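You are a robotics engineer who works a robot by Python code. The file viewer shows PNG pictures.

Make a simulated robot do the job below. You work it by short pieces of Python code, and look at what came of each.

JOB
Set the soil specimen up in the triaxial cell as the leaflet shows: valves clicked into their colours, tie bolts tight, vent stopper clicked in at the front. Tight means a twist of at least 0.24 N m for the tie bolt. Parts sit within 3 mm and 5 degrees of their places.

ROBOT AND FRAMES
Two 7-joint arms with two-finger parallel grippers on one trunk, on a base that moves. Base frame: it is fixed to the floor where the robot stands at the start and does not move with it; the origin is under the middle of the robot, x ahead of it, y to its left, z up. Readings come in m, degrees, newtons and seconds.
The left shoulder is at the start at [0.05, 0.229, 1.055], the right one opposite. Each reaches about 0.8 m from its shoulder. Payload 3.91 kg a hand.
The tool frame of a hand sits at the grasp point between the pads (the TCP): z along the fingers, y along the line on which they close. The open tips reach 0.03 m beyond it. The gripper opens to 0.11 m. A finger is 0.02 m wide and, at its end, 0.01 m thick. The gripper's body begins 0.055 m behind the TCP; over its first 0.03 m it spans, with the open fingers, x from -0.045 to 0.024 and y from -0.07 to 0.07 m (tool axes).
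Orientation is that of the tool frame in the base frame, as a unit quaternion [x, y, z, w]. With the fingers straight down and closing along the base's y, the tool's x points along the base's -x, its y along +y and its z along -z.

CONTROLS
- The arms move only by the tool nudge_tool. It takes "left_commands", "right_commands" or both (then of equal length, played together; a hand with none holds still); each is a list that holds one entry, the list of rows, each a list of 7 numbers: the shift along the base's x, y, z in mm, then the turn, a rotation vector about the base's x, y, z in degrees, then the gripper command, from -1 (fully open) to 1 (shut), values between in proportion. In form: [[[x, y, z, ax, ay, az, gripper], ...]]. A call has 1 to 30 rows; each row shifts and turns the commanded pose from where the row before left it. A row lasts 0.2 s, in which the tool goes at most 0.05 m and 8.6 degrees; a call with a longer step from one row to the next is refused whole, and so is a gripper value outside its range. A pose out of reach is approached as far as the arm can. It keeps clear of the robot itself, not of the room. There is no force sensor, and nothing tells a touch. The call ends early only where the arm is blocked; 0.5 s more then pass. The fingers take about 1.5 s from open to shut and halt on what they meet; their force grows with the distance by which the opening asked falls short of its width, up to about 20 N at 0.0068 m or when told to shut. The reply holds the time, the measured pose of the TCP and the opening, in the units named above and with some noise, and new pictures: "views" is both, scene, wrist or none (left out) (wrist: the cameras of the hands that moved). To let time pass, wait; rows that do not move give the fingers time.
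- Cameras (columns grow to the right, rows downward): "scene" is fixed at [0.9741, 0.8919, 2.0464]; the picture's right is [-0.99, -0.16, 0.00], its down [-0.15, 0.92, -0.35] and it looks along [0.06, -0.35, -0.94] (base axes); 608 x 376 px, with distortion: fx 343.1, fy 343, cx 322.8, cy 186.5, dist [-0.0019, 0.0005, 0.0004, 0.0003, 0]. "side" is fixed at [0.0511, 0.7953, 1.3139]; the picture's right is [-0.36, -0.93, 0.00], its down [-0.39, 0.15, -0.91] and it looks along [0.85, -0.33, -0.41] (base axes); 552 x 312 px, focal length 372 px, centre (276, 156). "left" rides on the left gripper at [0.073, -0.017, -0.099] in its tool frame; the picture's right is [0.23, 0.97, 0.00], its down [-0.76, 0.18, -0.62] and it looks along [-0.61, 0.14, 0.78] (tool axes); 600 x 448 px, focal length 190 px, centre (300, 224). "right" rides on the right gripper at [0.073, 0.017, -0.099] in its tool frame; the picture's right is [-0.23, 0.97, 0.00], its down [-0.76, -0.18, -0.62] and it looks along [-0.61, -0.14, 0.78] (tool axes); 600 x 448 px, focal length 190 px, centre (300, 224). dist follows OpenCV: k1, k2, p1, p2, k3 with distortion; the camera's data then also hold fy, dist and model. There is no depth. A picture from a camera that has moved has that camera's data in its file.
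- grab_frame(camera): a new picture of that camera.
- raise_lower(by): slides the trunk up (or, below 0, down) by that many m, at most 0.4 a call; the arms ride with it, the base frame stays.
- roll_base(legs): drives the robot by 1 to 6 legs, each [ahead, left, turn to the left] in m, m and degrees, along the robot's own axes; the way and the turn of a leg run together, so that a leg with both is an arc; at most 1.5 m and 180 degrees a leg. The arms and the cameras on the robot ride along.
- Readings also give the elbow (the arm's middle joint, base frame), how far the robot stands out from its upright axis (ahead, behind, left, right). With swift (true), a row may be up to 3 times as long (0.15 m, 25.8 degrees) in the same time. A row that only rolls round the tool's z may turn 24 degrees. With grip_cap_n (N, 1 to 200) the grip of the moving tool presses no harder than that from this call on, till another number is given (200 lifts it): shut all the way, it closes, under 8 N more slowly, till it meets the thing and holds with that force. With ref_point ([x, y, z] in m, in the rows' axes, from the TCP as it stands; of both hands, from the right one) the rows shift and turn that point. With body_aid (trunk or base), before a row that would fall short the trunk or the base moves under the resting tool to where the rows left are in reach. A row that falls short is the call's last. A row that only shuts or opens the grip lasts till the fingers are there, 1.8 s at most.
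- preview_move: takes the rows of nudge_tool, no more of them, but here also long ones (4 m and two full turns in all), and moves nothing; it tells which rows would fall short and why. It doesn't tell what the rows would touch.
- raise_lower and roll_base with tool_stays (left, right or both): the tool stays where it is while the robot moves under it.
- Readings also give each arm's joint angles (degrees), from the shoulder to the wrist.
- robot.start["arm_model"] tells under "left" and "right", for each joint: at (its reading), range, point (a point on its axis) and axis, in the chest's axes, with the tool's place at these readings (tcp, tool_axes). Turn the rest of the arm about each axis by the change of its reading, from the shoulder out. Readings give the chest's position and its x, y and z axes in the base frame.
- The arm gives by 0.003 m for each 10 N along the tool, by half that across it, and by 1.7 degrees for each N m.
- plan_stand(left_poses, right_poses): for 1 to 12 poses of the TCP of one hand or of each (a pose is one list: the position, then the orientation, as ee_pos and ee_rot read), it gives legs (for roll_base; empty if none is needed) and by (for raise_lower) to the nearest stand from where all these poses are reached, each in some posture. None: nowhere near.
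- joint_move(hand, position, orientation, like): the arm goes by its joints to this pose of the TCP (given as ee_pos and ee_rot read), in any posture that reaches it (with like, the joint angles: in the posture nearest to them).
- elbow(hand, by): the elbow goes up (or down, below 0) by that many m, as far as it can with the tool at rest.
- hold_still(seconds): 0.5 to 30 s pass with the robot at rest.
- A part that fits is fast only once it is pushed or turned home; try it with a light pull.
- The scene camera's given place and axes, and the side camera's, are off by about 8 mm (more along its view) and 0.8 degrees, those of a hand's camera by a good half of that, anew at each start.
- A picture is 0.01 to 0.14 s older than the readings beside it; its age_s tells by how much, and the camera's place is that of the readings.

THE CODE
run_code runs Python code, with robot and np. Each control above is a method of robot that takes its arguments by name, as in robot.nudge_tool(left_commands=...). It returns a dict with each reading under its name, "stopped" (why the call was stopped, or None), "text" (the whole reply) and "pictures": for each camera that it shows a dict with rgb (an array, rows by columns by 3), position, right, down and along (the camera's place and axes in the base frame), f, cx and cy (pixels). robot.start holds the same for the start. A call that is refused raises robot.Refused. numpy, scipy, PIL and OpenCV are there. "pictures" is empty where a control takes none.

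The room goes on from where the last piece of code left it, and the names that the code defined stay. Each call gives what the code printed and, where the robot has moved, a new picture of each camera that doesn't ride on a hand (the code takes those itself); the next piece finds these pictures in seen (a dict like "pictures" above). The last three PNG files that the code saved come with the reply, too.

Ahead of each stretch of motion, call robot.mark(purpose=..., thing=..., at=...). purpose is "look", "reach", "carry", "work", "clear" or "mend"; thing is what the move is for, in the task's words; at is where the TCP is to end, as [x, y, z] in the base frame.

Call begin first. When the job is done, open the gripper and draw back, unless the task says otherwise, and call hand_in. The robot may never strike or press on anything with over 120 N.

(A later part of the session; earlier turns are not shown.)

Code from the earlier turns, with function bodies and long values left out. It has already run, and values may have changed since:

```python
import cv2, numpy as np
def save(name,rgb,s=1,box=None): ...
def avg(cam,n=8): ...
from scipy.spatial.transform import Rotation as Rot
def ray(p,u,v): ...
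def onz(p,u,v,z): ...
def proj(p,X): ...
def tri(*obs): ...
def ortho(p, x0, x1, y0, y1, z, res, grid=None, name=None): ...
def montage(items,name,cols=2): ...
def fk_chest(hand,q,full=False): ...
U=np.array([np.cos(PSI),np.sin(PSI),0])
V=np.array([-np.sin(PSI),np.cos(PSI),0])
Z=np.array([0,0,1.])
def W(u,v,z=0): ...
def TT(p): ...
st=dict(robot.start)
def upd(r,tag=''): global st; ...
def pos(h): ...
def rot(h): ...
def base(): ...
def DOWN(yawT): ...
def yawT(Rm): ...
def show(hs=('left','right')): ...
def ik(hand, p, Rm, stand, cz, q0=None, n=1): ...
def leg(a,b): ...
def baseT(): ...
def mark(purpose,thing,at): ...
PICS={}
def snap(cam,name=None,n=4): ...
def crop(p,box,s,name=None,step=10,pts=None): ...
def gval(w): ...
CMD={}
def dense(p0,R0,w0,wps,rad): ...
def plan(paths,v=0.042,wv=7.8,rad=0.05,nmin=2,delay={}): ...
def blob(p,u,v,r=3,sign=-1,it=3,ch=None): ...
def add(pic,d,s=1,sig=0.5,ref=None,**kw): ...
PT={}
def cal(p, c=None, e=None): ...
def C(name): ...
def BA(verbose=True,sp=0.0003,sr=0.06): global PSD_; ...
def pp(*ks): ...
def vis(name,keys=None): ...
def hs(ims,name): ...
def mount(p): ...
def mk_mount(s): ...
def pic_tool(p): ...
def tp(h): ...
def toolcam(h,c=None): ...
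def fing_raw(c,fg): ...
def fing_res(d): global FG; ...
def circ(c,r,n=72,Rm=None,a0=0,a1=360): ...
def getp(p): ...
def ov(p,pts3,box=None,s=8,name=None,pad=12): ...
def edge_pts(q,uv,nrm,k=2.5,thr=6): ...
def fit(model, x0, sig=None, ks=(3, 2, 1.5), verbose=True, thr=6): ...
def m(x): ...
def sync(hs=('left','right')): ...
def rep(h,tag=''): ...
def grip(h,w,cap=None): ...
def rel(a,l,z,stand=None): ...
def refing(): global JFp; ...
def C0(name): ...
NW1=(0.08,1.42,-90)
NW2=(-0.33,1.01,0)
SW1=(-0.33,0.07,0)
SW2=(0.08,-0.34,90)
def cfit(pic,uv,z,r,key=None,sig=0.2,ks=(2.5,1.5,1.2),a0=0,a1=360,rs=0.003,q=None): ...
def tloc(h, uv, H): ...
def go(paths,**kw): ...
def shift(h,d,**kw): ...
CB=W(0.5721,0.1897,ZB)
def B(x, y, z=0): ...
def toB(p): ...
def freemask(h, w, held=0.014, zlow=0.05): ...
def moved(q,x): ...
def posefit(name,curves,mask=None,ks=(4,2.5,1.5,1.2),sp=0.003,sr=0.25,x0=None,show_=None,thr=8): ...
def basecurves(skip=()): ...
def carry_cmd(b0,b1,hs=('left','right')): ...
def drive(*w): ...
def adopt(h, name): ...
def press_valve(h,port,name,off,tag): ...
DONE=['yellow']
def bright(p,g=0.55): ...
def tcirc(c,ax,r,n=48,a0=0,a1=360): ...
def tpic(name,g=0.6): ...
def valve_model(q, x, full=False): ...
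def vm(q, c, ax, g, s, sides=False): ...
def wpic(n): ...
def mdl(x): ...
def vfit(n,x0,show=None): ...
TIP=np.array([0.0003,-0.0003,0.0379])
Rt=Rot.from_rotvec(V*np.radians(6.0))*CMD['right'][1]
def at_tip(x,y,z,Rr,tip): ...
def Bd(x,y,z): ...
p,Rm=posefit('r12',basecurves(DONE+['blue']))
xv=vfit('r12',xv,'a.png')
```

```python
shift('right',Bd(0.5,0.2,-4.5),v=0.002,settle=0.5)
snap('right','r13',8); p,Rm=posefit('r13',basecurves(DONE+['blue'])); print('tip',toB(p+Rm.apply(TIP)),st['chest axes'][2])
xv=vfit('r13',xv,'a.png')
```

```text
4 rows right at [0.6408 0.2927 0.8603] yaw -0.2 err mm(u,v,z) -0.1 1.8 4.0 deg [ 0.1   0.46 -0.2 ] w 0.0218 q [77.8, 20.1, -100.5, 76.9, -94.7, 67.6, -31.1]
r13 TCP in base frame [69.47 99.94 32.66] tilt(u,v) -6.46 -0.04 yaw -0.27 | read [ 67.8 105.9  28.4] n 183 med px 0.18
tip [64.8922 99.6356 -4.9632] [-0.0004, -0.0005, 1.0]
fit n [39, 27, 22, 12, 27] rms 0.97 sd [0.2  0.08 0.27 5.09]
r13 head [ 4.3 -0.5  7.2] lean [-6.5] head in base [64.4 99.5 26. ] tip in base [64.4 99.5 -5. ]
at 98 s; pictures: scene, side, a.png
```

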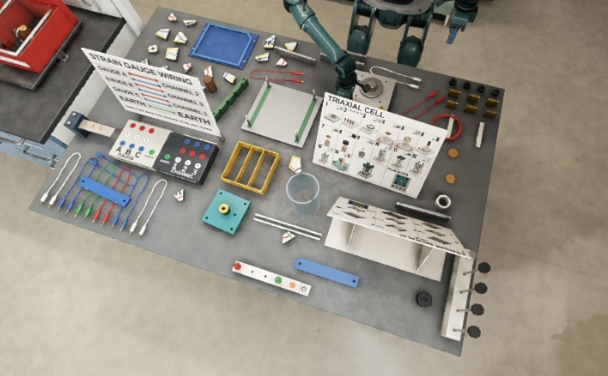

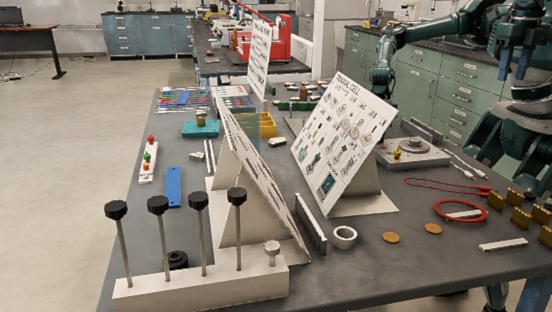

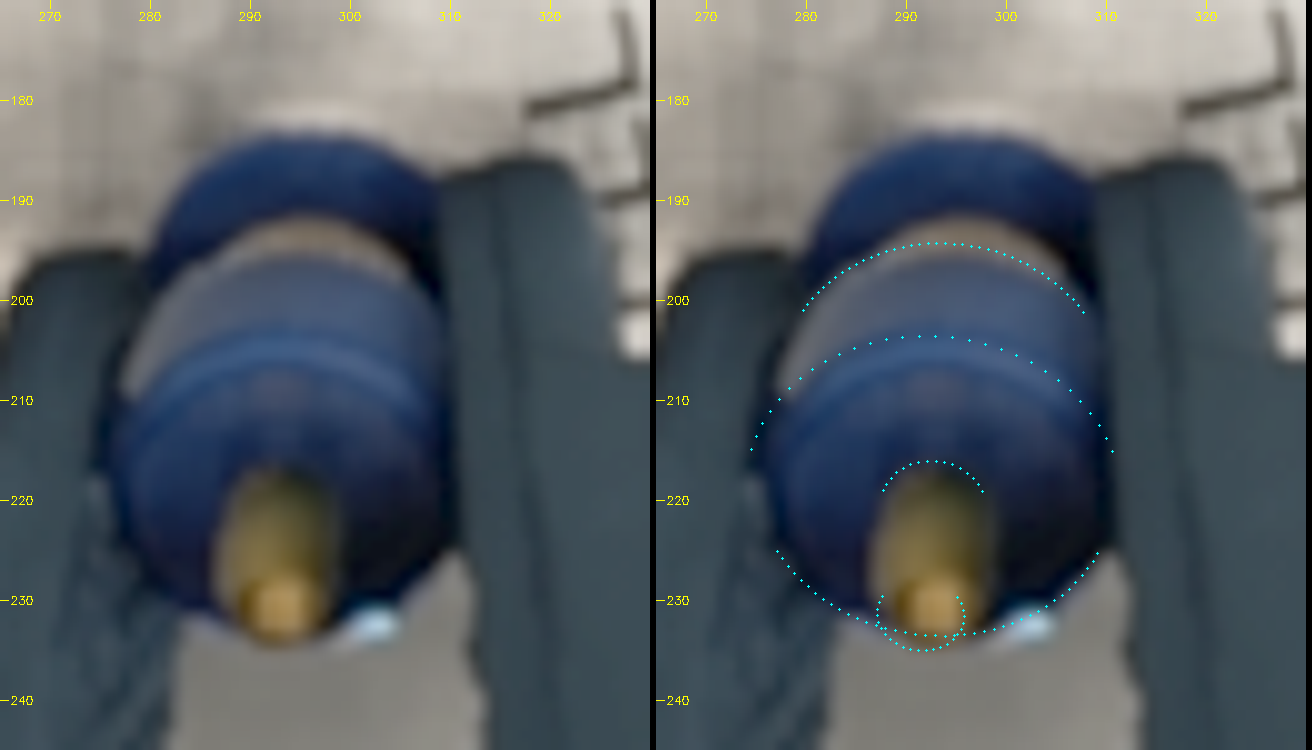

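```python
CMD['right']=(CMD['right'][0]+Bd(1.7,-0.5,-0.7),CMD['right'][1]); print(toB(CMD['right'][0]))
mark('mend','blue valve',B(66,100,42.7))
go({'right':[(B(69.8,100.1,32.6),)]})
grip('right',0.033)
go({'right':[(B(66,100,42.7),DOWN(0))]},v=0.006,wv=3,settle=0.5)
snap('right','r14',8); p,Rm=posefit('r14',basecurves(DONE+['blue']))
xv=vfit('r14',[0,0,0.0167,0],'a.png')
```

```text
[ 70.861  100.4851  28.961 ]
2 rows right at [0.6408 0.2927 0.8603] yaw -0.3 err mm(u,v,z) -0.8 2.7 1.1 deg [ 0.1   0.35 -0.26] w 0.0218 q [77.9, 20.1, -100.6, 77.0, -94.8, 67.7, -30.8]
grip right at [0.643  0.2927 0.859 ] yaw -0.2 err mm(u,v,z) 1.4 2.7 -0.2 deg [ 0.23 -0.17 -0.27] w 0.0328 q [78.0, 20.0, -100.8, 77.2, -95.2, 67.8, -30.4]
4 rows right at [0.6376 0.2927 0.8693] yaw -0.2 err mm(u,v,z) -0.1 2.8 0.0 deg [ 0.22 -0.07 -0.18] w 0.0328 q [80.3, 16.3, -102.3, 75.6, -95.7, 73.1, -27.8]
r14 TCP in base frame [66.05 99.72 42.84] tilt(u,v) 0.05 0.10 yaw -0.29 | read [ 65.2 105.9  37.3] n 179 med px 0.20
fit n [38, 32, 12, 8, 24] rms 0.91 sd [0.23 0.08 0.34 6.02]
r14 head [-0.7 -0.5 20. ] lean [5.4] head in base [66.7 99.2 22.9] tip in base [63.8 99.3 -8. ]
at 101 s; pictures: scene, side, a.png
```

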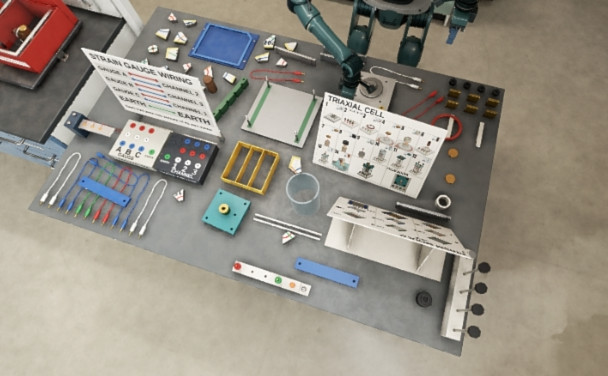

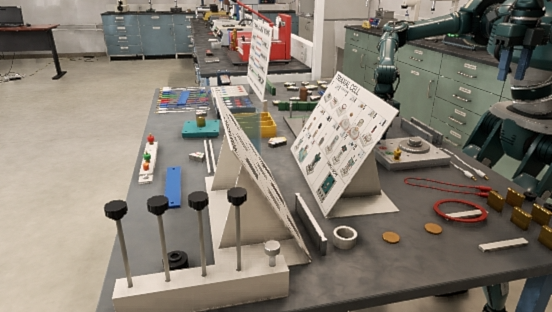

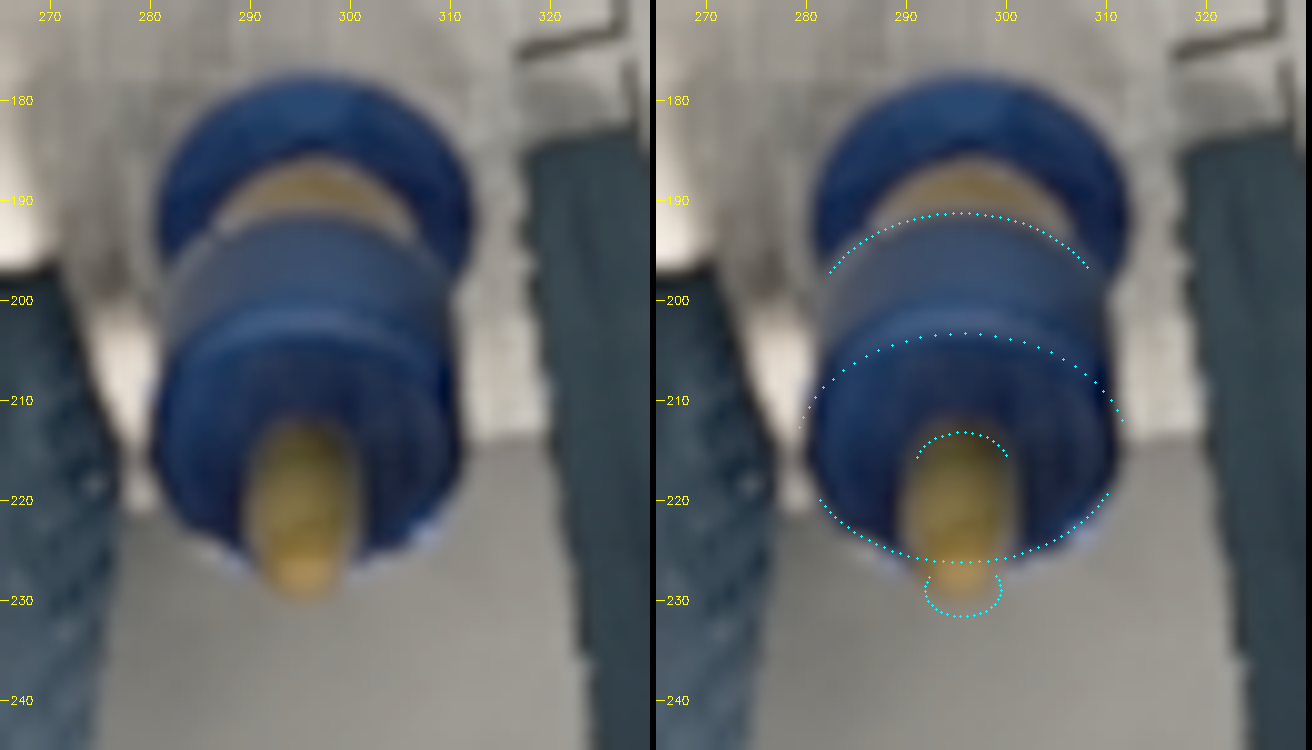

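```python
grip('right',0.0); snap('right','r15')
mark('work','blue valve',B(66,100,37))
go({'right':[(B(66,100,27),)]},v=0.004)
snap('right','r16'); posefit('r16',basecurves(DONE+['blue'])); print(st['chest axes'][2])
hs([crop(bright(PICS[n]),(270,165,325,240),9) for n in('r15','r16')],'a.png')
```

```text
grip right at [0.6376 0.2927 0.8693] yaw -0.2 err mm(u,v,z) -0.1 2.8 0.0 deg [ 0.22 -0.06 -0.18] w 0.0215 q [80.3, 16.3, -102.3, 75.6, -95.7, 73.1, -27.8]
6 rows right at [0.6384 0.292  0.8645] yaw -0.2 err mm(u,v,z) 0.6 2.0 10.9 deg [ 0.29 -0.09 -0.18] w 0.0215 q [79.6, 15.8, -102.5, 74.4, -96.1, 72.6, -28.2]
r16 TCP in base frame [65.75 99.87 37.18] tilt(u,v) 0.18 0.24 yaw -0.34 | read [ 66.  105.2  32.5] n 178 med px 0.21
[0.0, -0.002, 1.0]
at 103 s; pictures: scene, side, a.png
```

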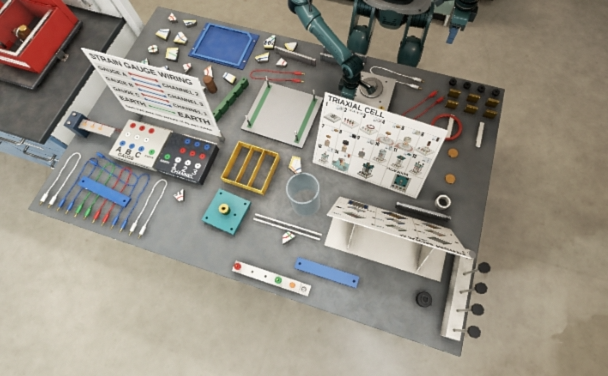

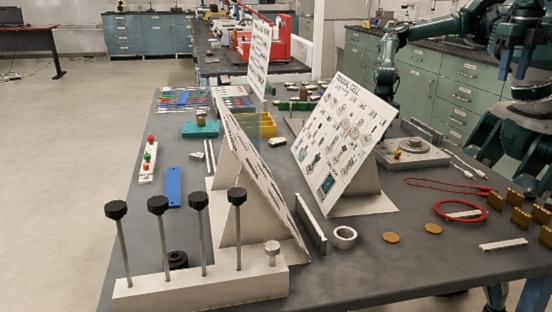

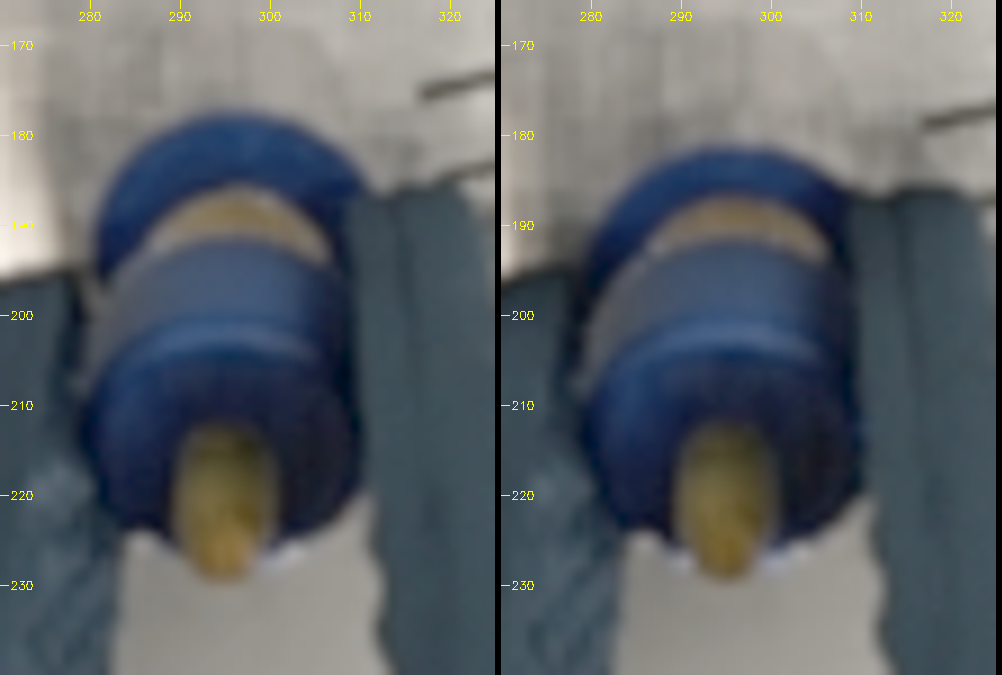

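```python
go({'right':[(B(66,100,40.5),)]},v=0.006)
snap('right','r17'); p,_=posefit('r17',basecurves(DONE+['blue'])); print(st['chest axes'][2])
hs([crop(PICS[n],(270,165,325,240),9) for n in('r16','r17')]+[crop(PICS['l14'],(275,160,330,235),9)],'a.png')
```

```text
4 rows right at [0.6376 0.2915 0.8642] yaw -0.1 err mm(u,v,z) -0.2 1.6 -2.9 deg [ 0.21  0.07 -0.13] w 0.0215 q [79.8, 16.2, -102.4, 75.2, -96.1, 72.6, -28.0]
r17 TCP in base frame [65.89 99.95 37.34] tilt(u,v) -0.02 0.11 yaw -0.29 | read [ 65.1 104.7  32.2] n 178 med px 0.23
[0.0001, 0.0007, 1.0]
at 104 s; pictures: scene, side, a.png
```

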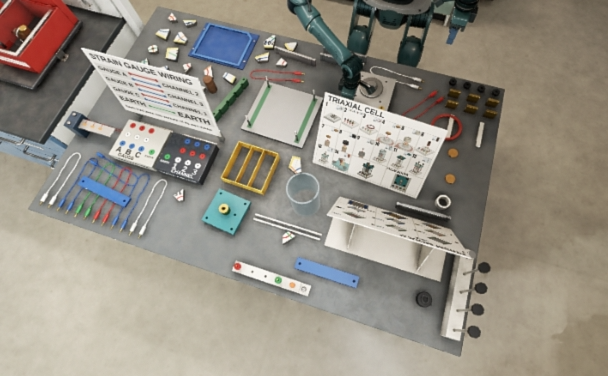

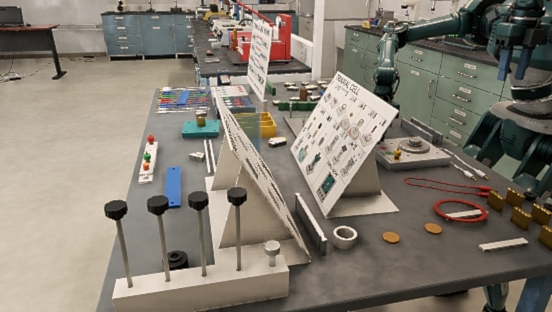

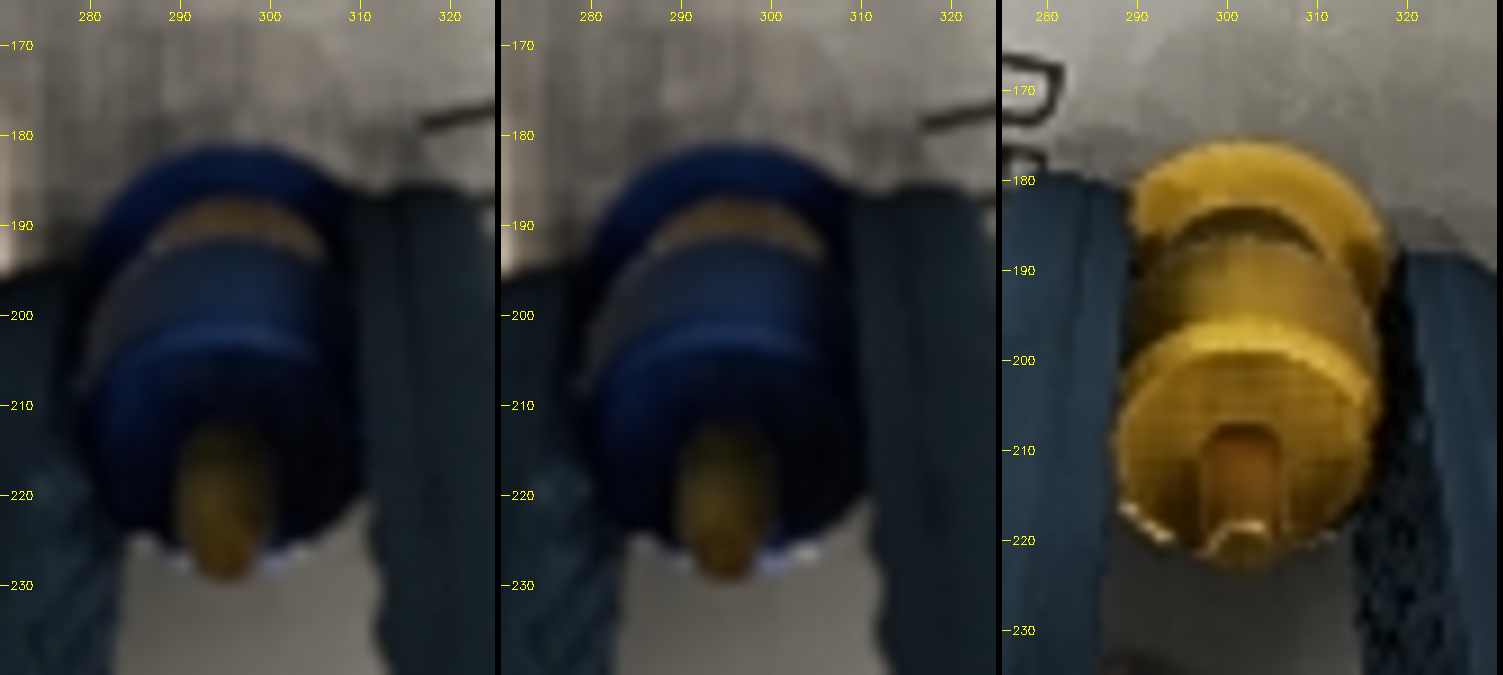

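```python
DONE=['yellow','blue']
mark('clear','blue valve',rel(0.33,-0.24,1.13))
grip('right',0.04)
go({'right':[(CMD['right'][0]+Z*0.09,),(rel(0.33,-0.24,1.13),)]},rad=0.03)
NORTH=(0.745,1.36,-90)
mark('reach','red valve',[*PT['red'][:2],0.852])
r=drive(SW2,SW1,NW2,NW1,NORTH)
rep('left');rep('right')
g=np.array([*PT['red'][:2],0.852])
go({'left':[(g+Z*0.06,DOWN(0))]},settle=0.5)
snap('left','l15')
pts=[circ([*PT[k][:2],0.8408],0.0114) for k in('red',)]+[PT[k][None] for k in('red','hy')]+[circ(PT['hy'],0.004,16)]
ov(C0('l15'),pts,(270,90,340,210),8,'a.png');
```

```text
grip right at [0.6377 0.2928 0.8667] yaw -0.1 err mm(u,v,z) -0.0 2.9 -0.4 deg [ 0.08 -0.03 -0.11] w 0.0397 q [79.9, 16.2, -102.3, 75.1, -95.9, 72.9, -28.1]
11 rows right at [0.8232 0.1237 1.1292] yaw -0.1 err mm(u,v,z) -1.7 3.4 -0.8 deg [ 0.26  0.11 -0.14] w 0.0397 q [108.4, 64.2, -85.9, 127.7, -70.8, 101.1, -23.3]
legs [[-0.1209, 0.5124, -1.1], [0.0, 0.644, -90.0], [0.0, 0.94, 0.0], [0.0, 0.644, -90.0], [0.06, 0.665, 0.0]]
t=138.4 base T [0.7294 1.3884] hd -87.8 chest z 1.2048
left T [0.9811 1.0653 1.1314] yaw 1.3 zaxis(u,v) -0.0 0.1 w 0.0398 q [117.7, 64.4, -96.1, 128.0, -68.8, 97.6, -26.7] elb [1.235  1.2214 1.2723]
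right T [0.5006 1.0417 1.1297] yaw -178.6 zaxis(u,v) -0.1 -0.1 w 0.0397 q [108.4, 64.1, -85.9, 127.5, -70.9, 101.1, -23.4] elb [0.2337 1.1698 1.2557]
 left at [0.9805 1.0669 1.1314] yaw 1.3 err mm(u,v,z) -1.4 -1.0 1.4 deg [ 0.06 -0.1   0.22] w 0.0398 q [117.7, 64.4, -96.1, 128.0, -68.8, 97.6, -26.7]
 right at [0.5003 1.0443 1.1293] yaw -178.7 err mm(u,v,z) -2.0 -5.2 -0.7 deg [-0.15 -0.07  0.2 ] w 0.0397 q [108.4, 64.1, -85.9, 127.5, -70.9, 101.1, -23.4]
9 rows left at [0.817  1.0394 0.9123] yaw 0.3 err mm(u,v,z) -1.3 -1.4 0.3 deg [0.31 0.15 0.26] w 0.0398 q [89.7, 28.8, -110.2, 117.2, -99.6, 72.0, -2.2]
at 141 s; pictures: scene, side, a.png
```

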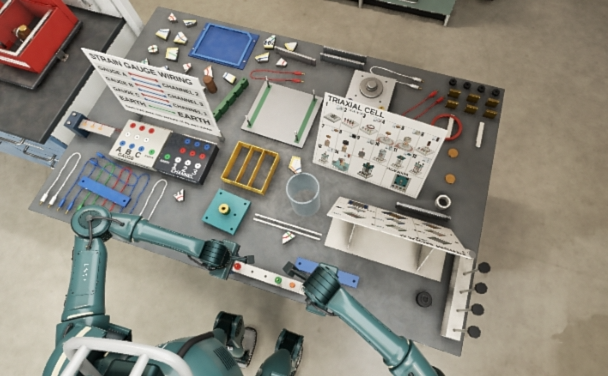

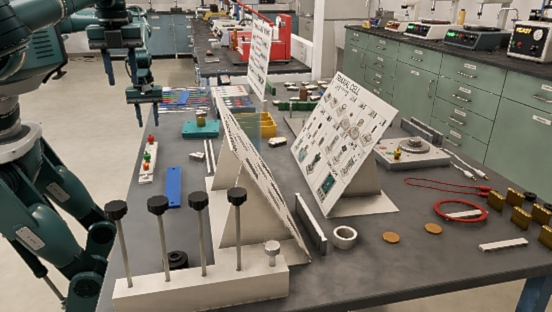

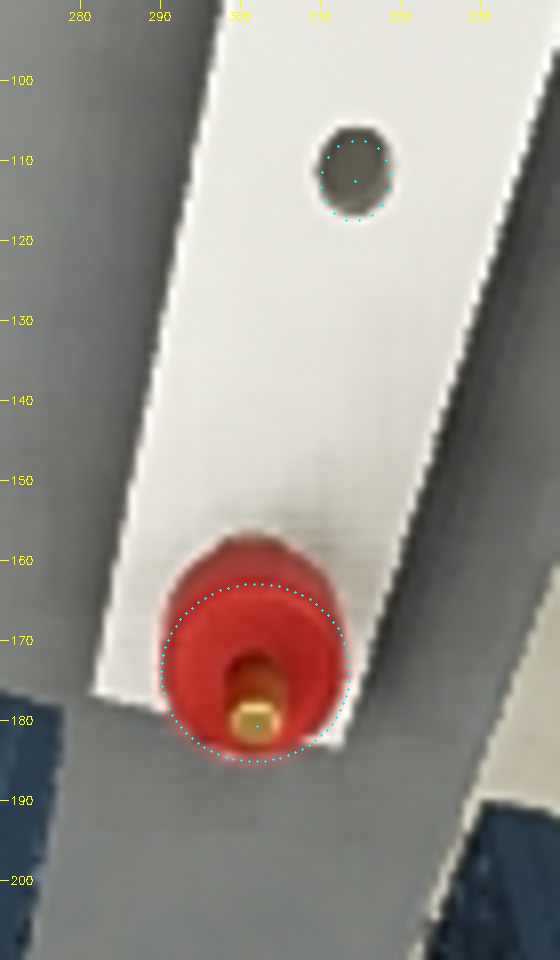

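```python
def aim(h,uv,zt,off=(0,0)):
    # world xy (in commanded terms) of the point at height zt seen at pixel uv
    p,Rm=CMD[h]; o=tloc(h,uv,p[2]-zt); o[:2]-=off; X=p+Rm.apply(o); return X
X=aim('left',(302.0,180.2),0.8542); print(TT(X))
go({'left':[(np.array([*X[:2],0.8515]),None,0.034)]},v=0.025,settle=0.5)
snap('left','l16')
hs([crop(PICS[n],(270,170,335,240),9) for n in('l16','l3')],'a.png')
```

```text
[0.8193 1.0415 0.8542]
4 rows left at [0.8183 1.0392 0.8529] yaw 0.3 err mm(u,v,z) -1.0 -2.3 1.4 deg [0.24 0.   0.32] w 0.0349 q [82.8, 27.0, -114.2, 112.1, -107.1, 67.5, -2.3]
at 143 s; pictures: scene, side, a.png
```

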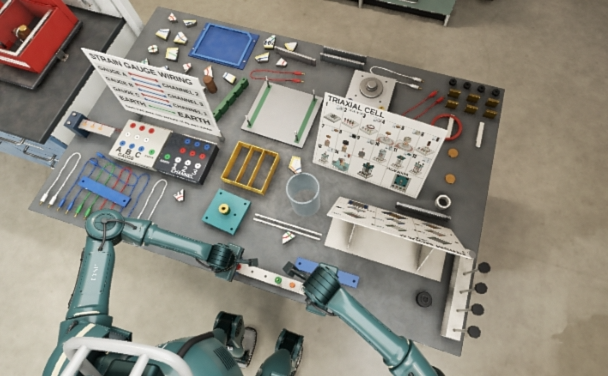

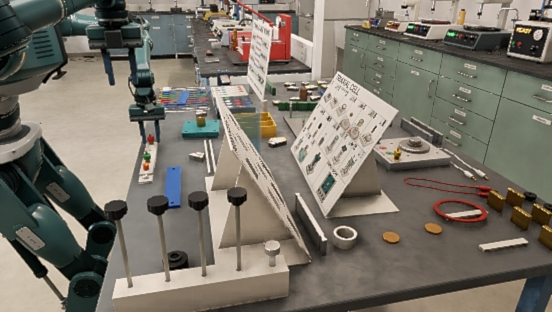

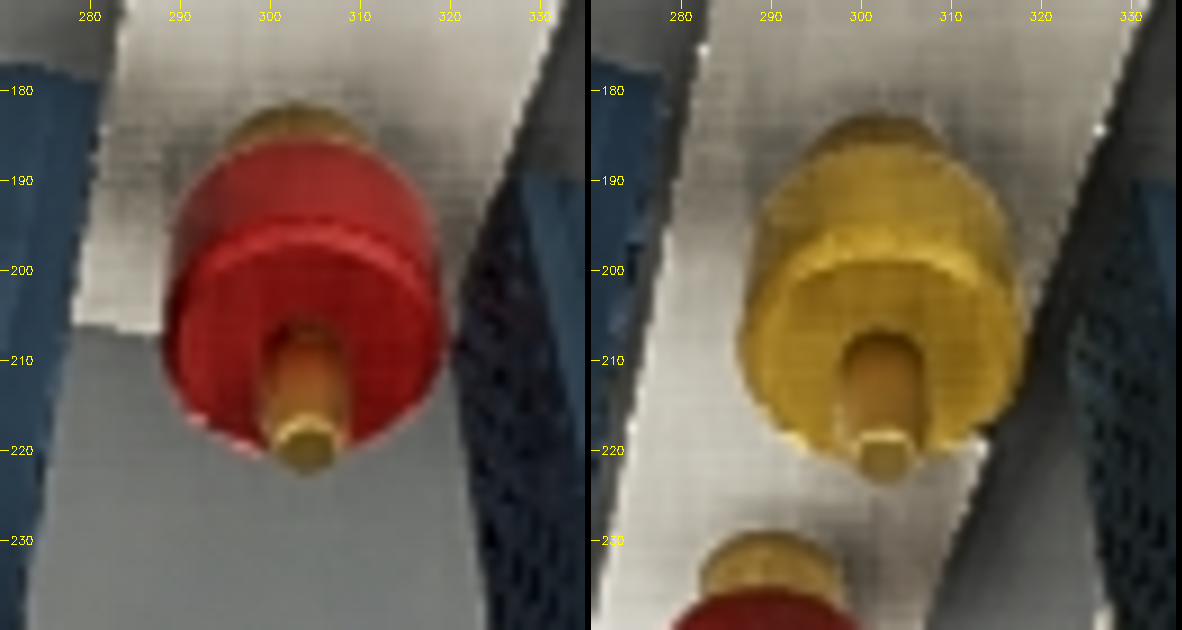

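```python
NIP={'left':(301.8,220.8),'right':(294.8,227.0)}
def close_on(h,uv,H,tmpl,w):
    o=tloc(h,uv,H)-tloc(h,tmpl,H); print('corr',o*1e3)
    go({h:[(CMD[h][0]+CMD[h][1].apply(o),None,w)]},quiet=True); grip(h,0.0)
close_on('left',(303.8,219.9),-0.0026,NIP['left'],0.028); snap('left','l17')
mark('carry','red valve',B(22,100,37))
p=CMD['left'][0]
go({'left':[(p+Z*0.025,)]},v=0.015,quiet=True)
g=np.array([*PT['green'][:2],0.852])
mark('reach','green valve',g)
go({'left':[(p+Z*0.08,),(rel(0.33,0.24,1.13),)],'right':[(g+Z*0.06,DOWN(180))]},delay={'right':2},settle=0.5)
snap('right','r18'); snap('left','l18')
hs([crop(PICS['l17'],(275,170,330,235),8),crop(PICS['l18'],(275,170,330,235),8),ov(C0('r18'),[circ([*PT['green'][:2],0.8408],0.0114),PT['green'][None]],(265,150,330,215),9)],'a.png')
```

```text
corr [1.0366 1.107  0.    ]
grip left at [0.8178 1.0406 0.8514] yaw 0.3 err mm(u,v,z) -0.4 -2.0 -0.1 deg [ 0.21 -0.01  0.34] w 0.0217 q [82.7, 26.8, -114.1, 112.1, -107.1, 67.6, -2.0]
11 rows left at [0.9802 1.0667 1.1309] yaw 0.2 err mm(u,v,z) -1.6 -1.2 0.9 deg [0.21 0.01 0.2 ] w 0.0217 q [116.7, 64.3, -94.8, 128.0, -68.7, 98.1, -27.3]
11 rows right at [0.6662 1.0336 0.9107] yaw -179.7 err mm(u,v,z) -2.2 -6.6 -1.3 deg [-0.08 -0.14  0.32] w 0.0397 q [83.1, 30.1, -103.2, 117.2, -103.1, 78.0, 1.1]
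at 149 s; pictures: scene, side, a.png
```

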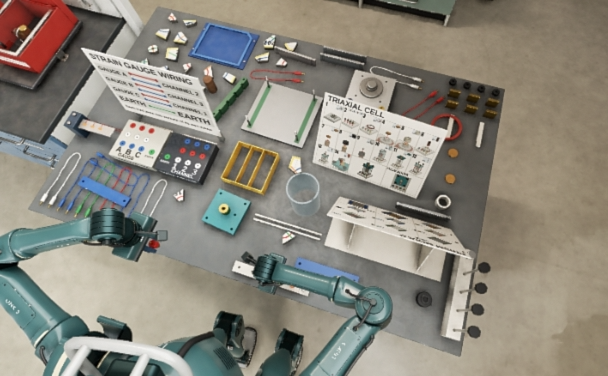

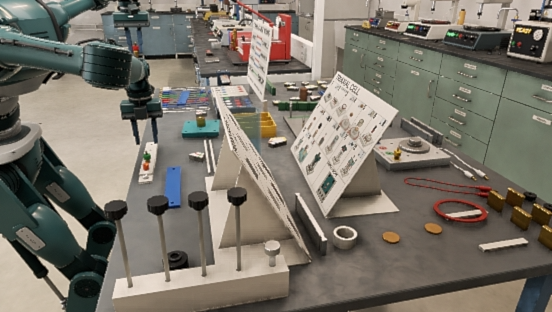

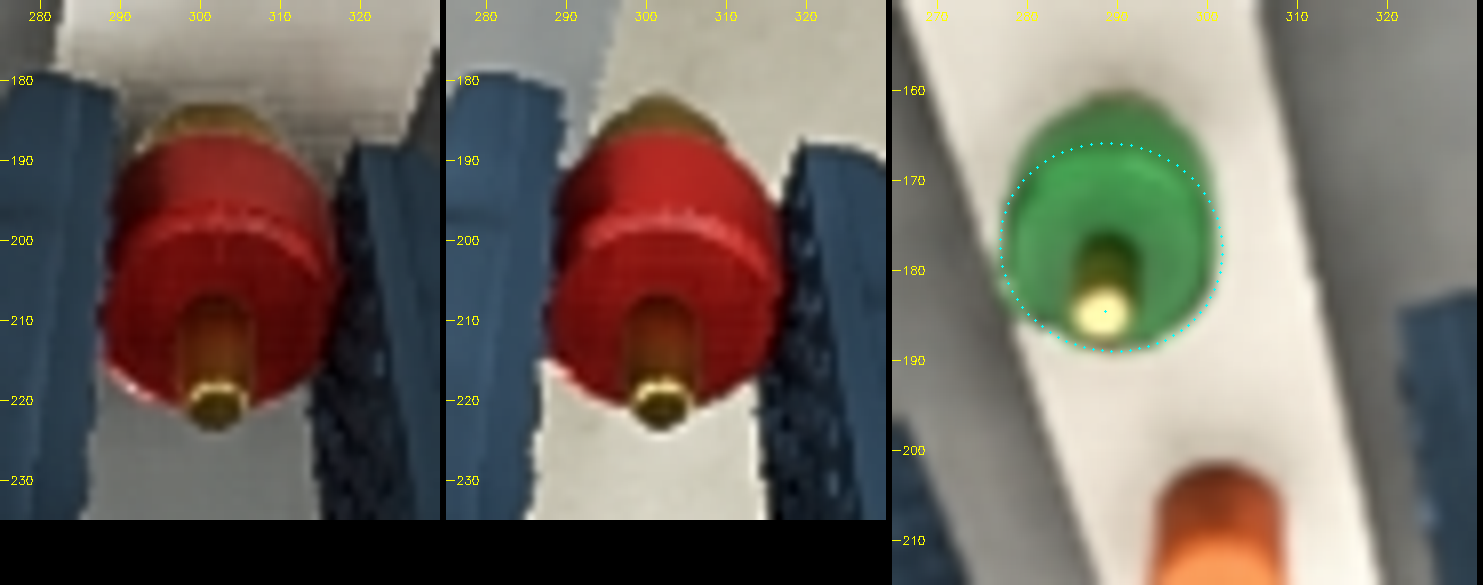

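```python
def resync(h):
    p,Rm=tp(h); CMD[h]=(p,CMD[h][1])
resync('right')
X=aim('right',(288.3,184.8),0.8542,tloc('right',NIP['right'],-0.0026)[:2]); print(TT(X))
go({'right':[(np.array([*X[:2],0.880]),None,0.037),(np.array([*X[:2],0.8517]),None,0.034)]},v=0.022,rad=0.01,settle=0.5)
snap('right','r19')
hs([crop(PICS[n],(265,175,330,245),9) for n in('r19','r4')],'a.png')
```

```text
[0.6668 1.0406 0.8542]
5 rows right at [0.6674 1.0412 0.8522] yaw -179.6 err mm(u,v,z) 0.6 0.6 0.5 deg [ 0.12 -0.11  0.37] w 0.0344 q [76.7, 28.4, -107.4, 113.3, -110.9, 73.5, 1.8]
at 151 s; pictures: scene, side, a.png
```

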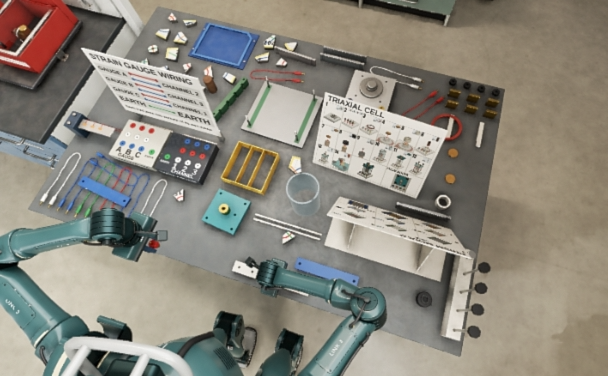

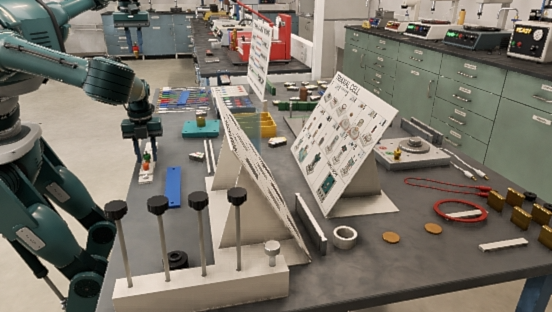

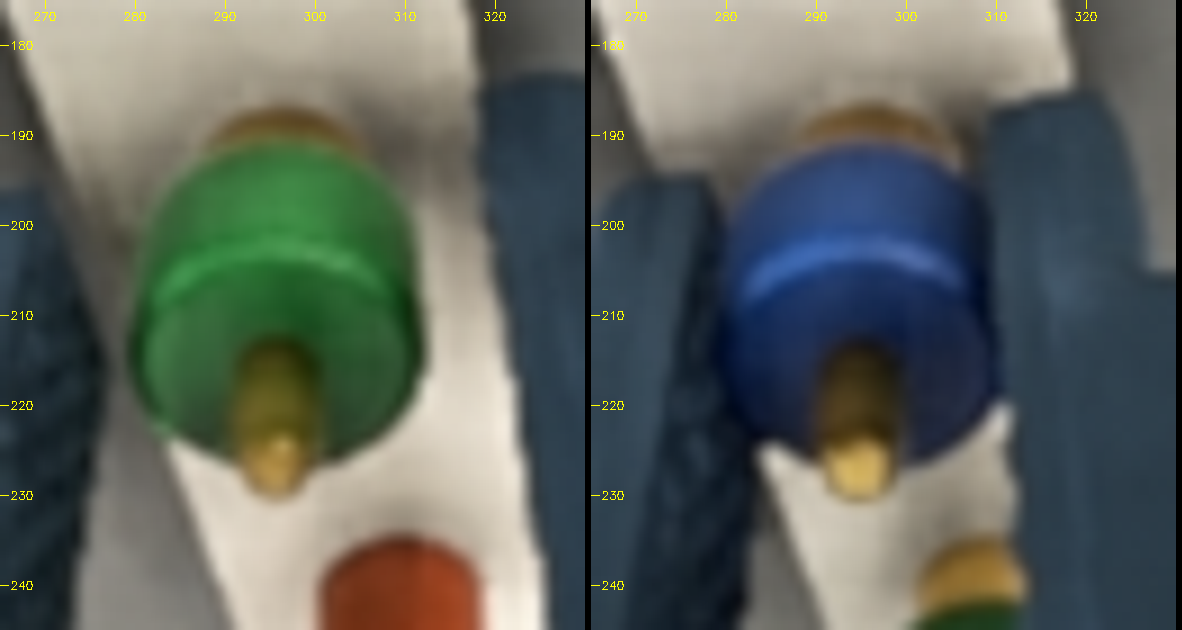

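```python
close_on('right',(295.6,227.0),-0.0026,NIP['right'],0.028); snap('right','r20')
mark('carry','green valve',B(-22,100,37))
p=CMD['right'][0]
go({'right':[(p+Z*0.025,)]},v=0.015,quiet=True)
go({'right':[(p+Z*0.08,),(rel(0.33,-0.24,1.13),)]})
snap('right','r21')
SOUTH=(0.572,-0.225,90)
mark('carry','red valve',B(22,100,37))
r=drive(NW1,NW2,SW1,SW2,SOUTH)
resync('left');resync('right')
go({'left':[(B(22,100,110),DOWN(180)),(B(22,100,56),)]},rad=0.03,settle=0.5)
snap('left','l19'); posefit('l19',basecurves(DONE),show_='a.png')
hs([crop(PICS[n],(265,175,330,245),9) for n in('r20','r21')],'b.png')
```

```text
corr [-0.1162  0.4838  0.    ]
grip right at [0.6674 1.0398 0.8524] yaw -179.6 err mm(u,v,z) 0.8 -0.2 0.7 deg [ 0.05 -0.07  0.4 ] w 0.0217 q [76.7, 28.3, -107.3, 113.1, -110.8, 73.5, 1.6]
9 rows right at [0.5002 1.0502 1.1326] yaw -179.6 err mm(u,v,z) -2.0 0.7 2.6 deg [ 0.1  -0.03  0.42] w 0.0217 q [107.8, 64.6, -84.6, 128.7, -70.2, 101.6, -21.4]
legs [[-0.044, -0.6486, -2.2], [-0.0, -0.644, 90.0], [0.0, -0.94, 0.0], [0.0, -0.644, 90.0], [0.115, -0.492, 0.0]]
t=186.4 base T [ 0.6105 -0.2023] hd 92.8 chest z 1.2068
left T [0.3525 0.1135 1.1307] yaw -179.3 zaxis(u,v) 0.0 -0.2 w 0.0217 q [116.5, 64.3, -95.0, 128.2, -69.0, 97.8, -27.3] elb [ 0.0996 -0.0406  1.2726]
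right T [0.8305 0.1349 1.1321] yaw 0.8 zaxis(u,v) -0.1 -0.1 w 0.0217 q [107.7, 64.5, -84.7, 128.7, -70.3, 101.5, -21.4] elb [1.0978 0.0146 1.2537]
12 rows left at [0.5938 0.2884 0.8846] yaw -179.7 err mm(u,v,z) 0.0 -1.4 2.0 deg [-0.27  0.03  0.29] w 0.0217 q [83.7, 5.7, -106.3, 70.3, -90.1, 72.2, -27.1]
l19 TCP in base frame [22.02 98.52 56.01] tilt(u,v) -0.08 -0.34 yaw -179.79 | read [ 22.8 100.2  61.1] n 89 med px 0.11
at 190 s; pictures: scene, side, a.png, b.png
```

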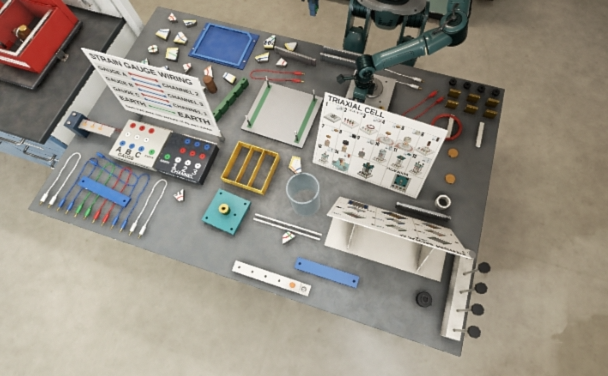

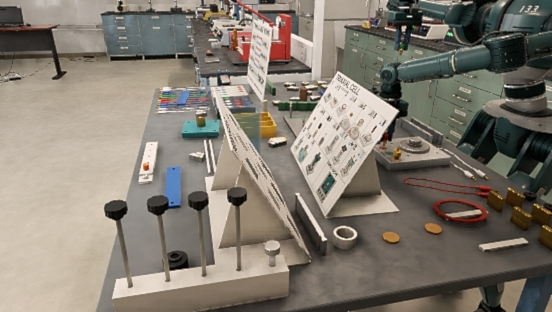

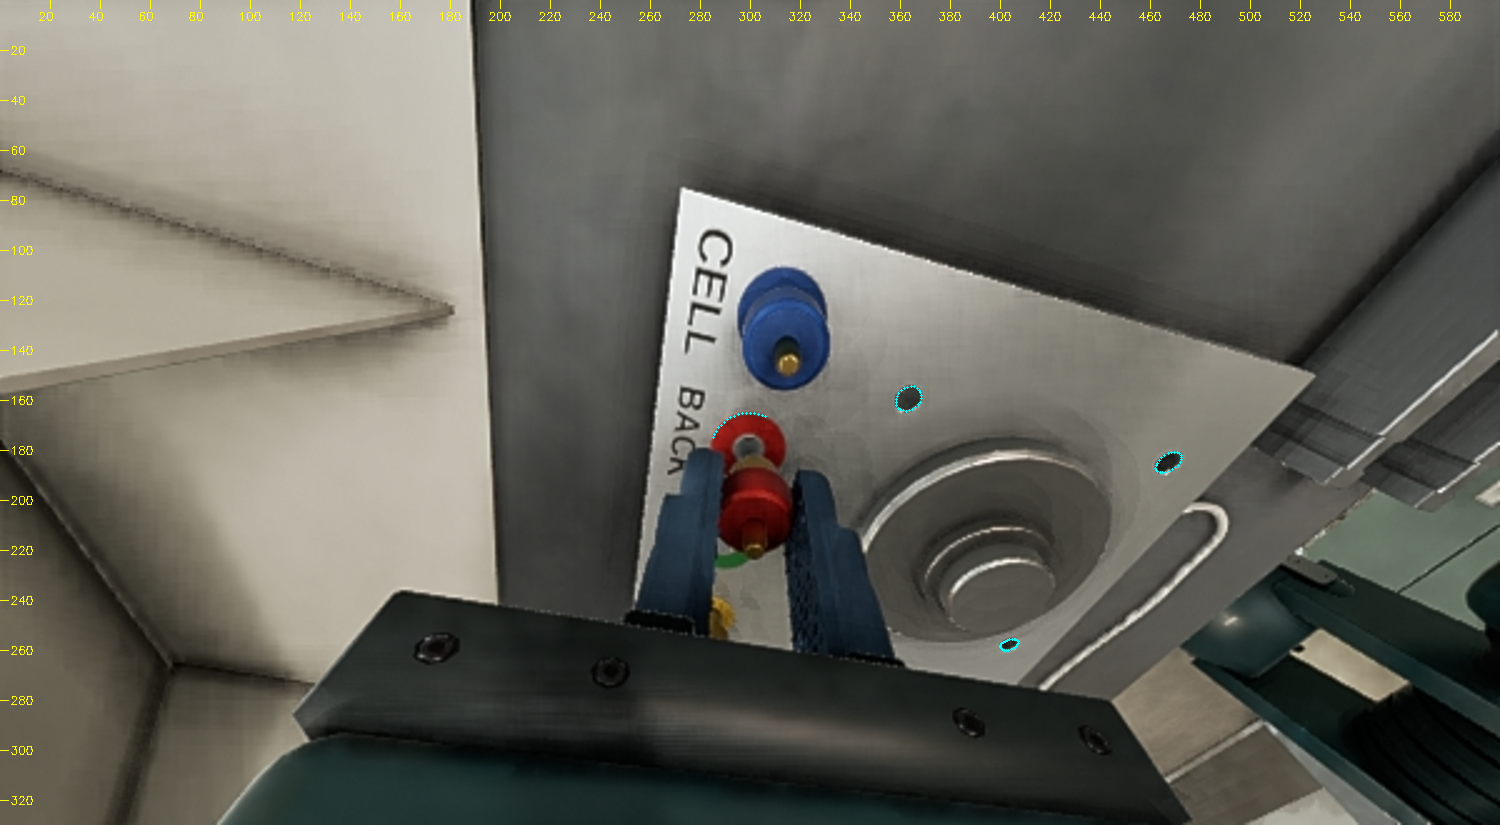

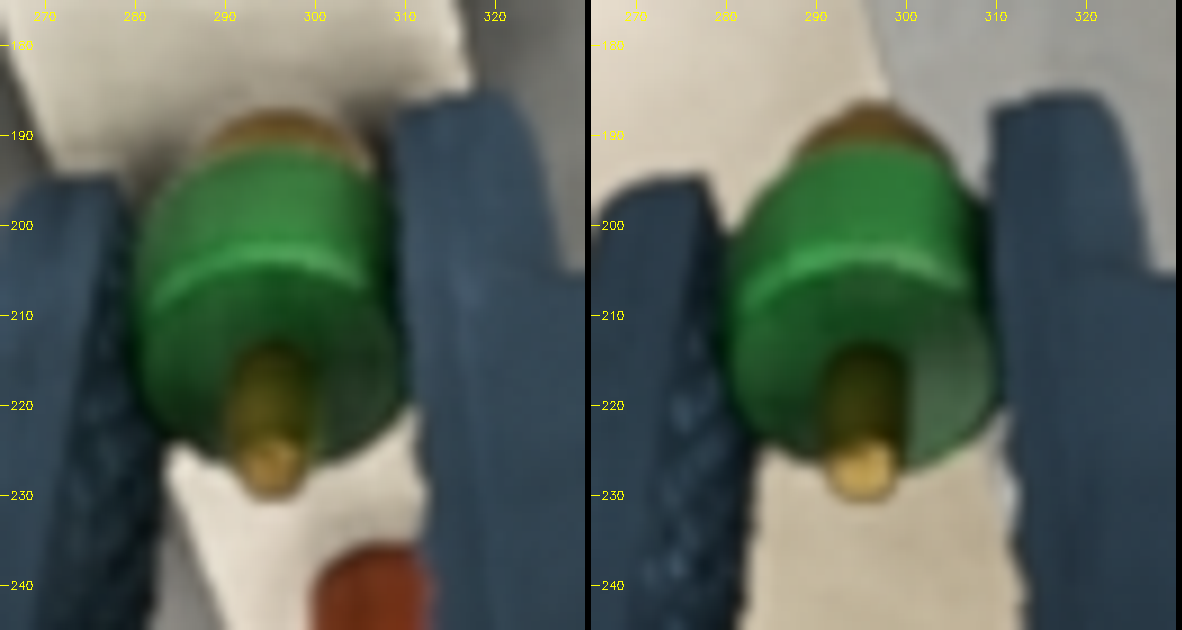

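```python
def seg(a,b,n=40): return np.linspace(a,b,n)
def F(n):
    return PICS[n]['fit']
def camaz(q,c): d=q['position']-c; return np.degrees(np.arctan2(d@V,d@U))
def mbase(x,names=('l7','l8','l14','r7','r17')):
    out=[]
    for n in names:
        q=F(n); m=freemask(q['cam'],q['w']); az=camaz(q,CB)
        cs=[seg(B(x[0],x[2]+5),B(x[0],x[3]-5)),seg(B(x[1],x[2]+5),B(x[1],x[3]-5)),seg(B(x[0]+5,x[2]),B(x[1]-5,x[2])),seg(B(x[0]+5,x[3]),B(x[1]-5,x[3]))]
        out+=[(q,c) for c in cs]
    return out
x=fit(lambda x:mbase(x*1e3),np.array([-90,90,-73,137])*1e-3,ks=(4,2,1.2)); EDGE=x*1e3; print(EDGE)
def arcs(q,c,r,side,half=75,n=36):
    az=camaz(q,c)+(0 if side=='near' else 180); return (q,circ(c,r,n,a0=az-half,a1=az+half))
def mped(x,names=('l7','l8','l14','r7','r17','l19')):
    out=[]; c=lambda z:B(x[0]*1e3,x[1]*1e3,z*1e3)
    for n in names:
        q=F(n)
        out+=[arcs(q,c(0),x[2],'near',60),arcs(q,c(x[3]),x[2],'far',50),arcs(q,c(x[5]),x[4],'far',70),arcs(q,c(x[3]),x[6],'near',60),arcs(q,c(x[7]),x[4],'near',60),arcs(q,c(x[7]),x[6],'near',60)]
    return out
x0=np.array([0,0,45,7,18,27,23,15])*1e-3
hs([ov(F(n),[P for q,P in mped(x0,(n,))],None,4) for n in('l7','r7')],'a.png')
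```

```text
fit n [40, 5, 39, 31, 31, 0, 34, 29, 32, 0, 26, 27, 0, 32, 32, 29, 0, 27, 25, 27] rms 0.50 sd [0.05 0.06 0.04 0.02]
[-89.9779  90.2837 -75.2005 134.1198]
at 190 s; pictures: a.png
```

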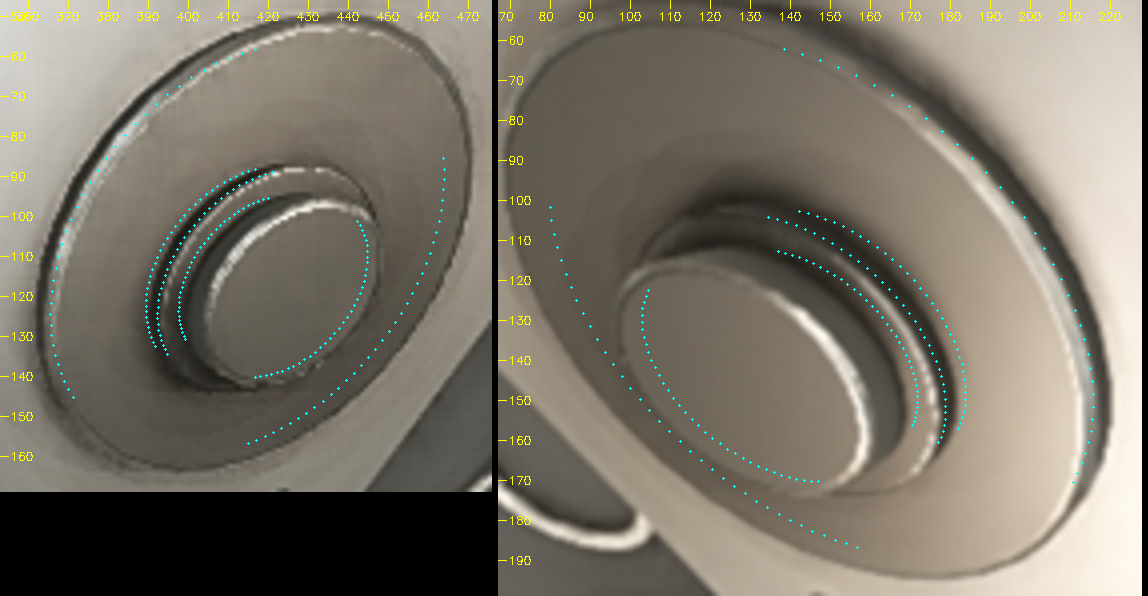

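```python
x0=np.array([0,0,48.5,8,18,29.5,22,17])*1e-3
x=fit(mped,x0,ks=(3,2,1.2),thr=4); PED=x*1e3; print(PED.round(2))
hs([ov(F(n),[P for q,P in mped(x,(n,))],None,4) for n in('l7','r7')],'a.png')
def outline():
    x=EDGE; return [seg(B(x[0],x[2]+5),B(x[0],x[3]-5)),seg(B(x[1],x[2]+5),B(x[1],x[3]-5)),seg(B(x[0]+5,x[2]),B(x[1]-5,x[2])),seg(B(x[0]+5,x[3]),B(x[1]-5,x[3]))]
_bc=basecurves
def basecurves(skip=()): return _bc(skip)+outline()
for n,sk in(('l8',()),('l14',('yellow',)),('l19',DONE),('r7',('yellow',)),('r14',DONE),('r17',DONE)): posefit(n,basecurves(sk))
print('port from valve axis',tloc('left',proj(F('l19'),B(22,100)),0.056)*1e3,'yellow case',tloc('left',proj(F('l14'),B(-66,100)),0.0368)*1e3,'blue case',tloc('right',proj(F('r17'),B(66,100)),0.0373)*1e3)
ov(F('l19'),[circ(B(22,100),0.01335),circ(B(22,100),0.0038,16)],(275,155,330,230),10,'b.png');
```

```text
fit n [34, 36, 30, 34, 33, 36, 33, 36, 31, 32, 30, 32, 35, 36, 34, 34, 32, 34, 32, 36, 34, 30, 29, 35, 32, 36, 29, 26, 20, 32, 24, 36, 16, 15, 13, 32] rms 0.75 sd [0.02 0.05 0.05 0.09 0.04 0.07 0.03 0.08]
[ 0.03  0.71 48.32 11.67 17.7  32.24 23.08 19.24]
l8 TCP in base frame [-65.39 100.37  69.14] tilt(u,v) -0.35 -0.24 yaw 179.68 | read [-65.8 104.5  71.6] n 326 med px 0.11
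l14 TCP in base frame [-65.35 100.28  36.84] tilt(u,v) -0.10 -0.15 yaw 179.65 | read [-64.  102.7  39.8] n 246 med px 0.15
l19 TCP in base frame [22.37 98.47 56.41] tilt(u,v) -0.15 -0.24 yaw -179.82 | read [ 22.8 100.2  61.1] n 183 med px 0.11
r7 TCP in base frame [63.17 98.69 69.01] tilt(u,v) 0.14 -0.02 yaw -0.33 | read [ 62.6 105.3  64.3] n 322 med px 0.14
r14 TCP in base frame [66.12 99.65 42.68] tilt(u,v) -0.02 0.19 yaw -0.27 | read [ 65.2 105.9  37.3] n 246 med px 0.16
r17 TCP in base frame [65.95 99.92 37.25] tilt(u,v) -0.09 0.19 yaw -0.26 | read [ 65.1 104.7  32.2] n 247 med px 0.18
port from valve axis [-0.0247 -1.8115 56.    ] yellow case [-0.5622  0.1863 36.8   ] blue case [-0.1338 -0.0517 37.3   ]
at 190 s; pictures: a.png, b.png
```

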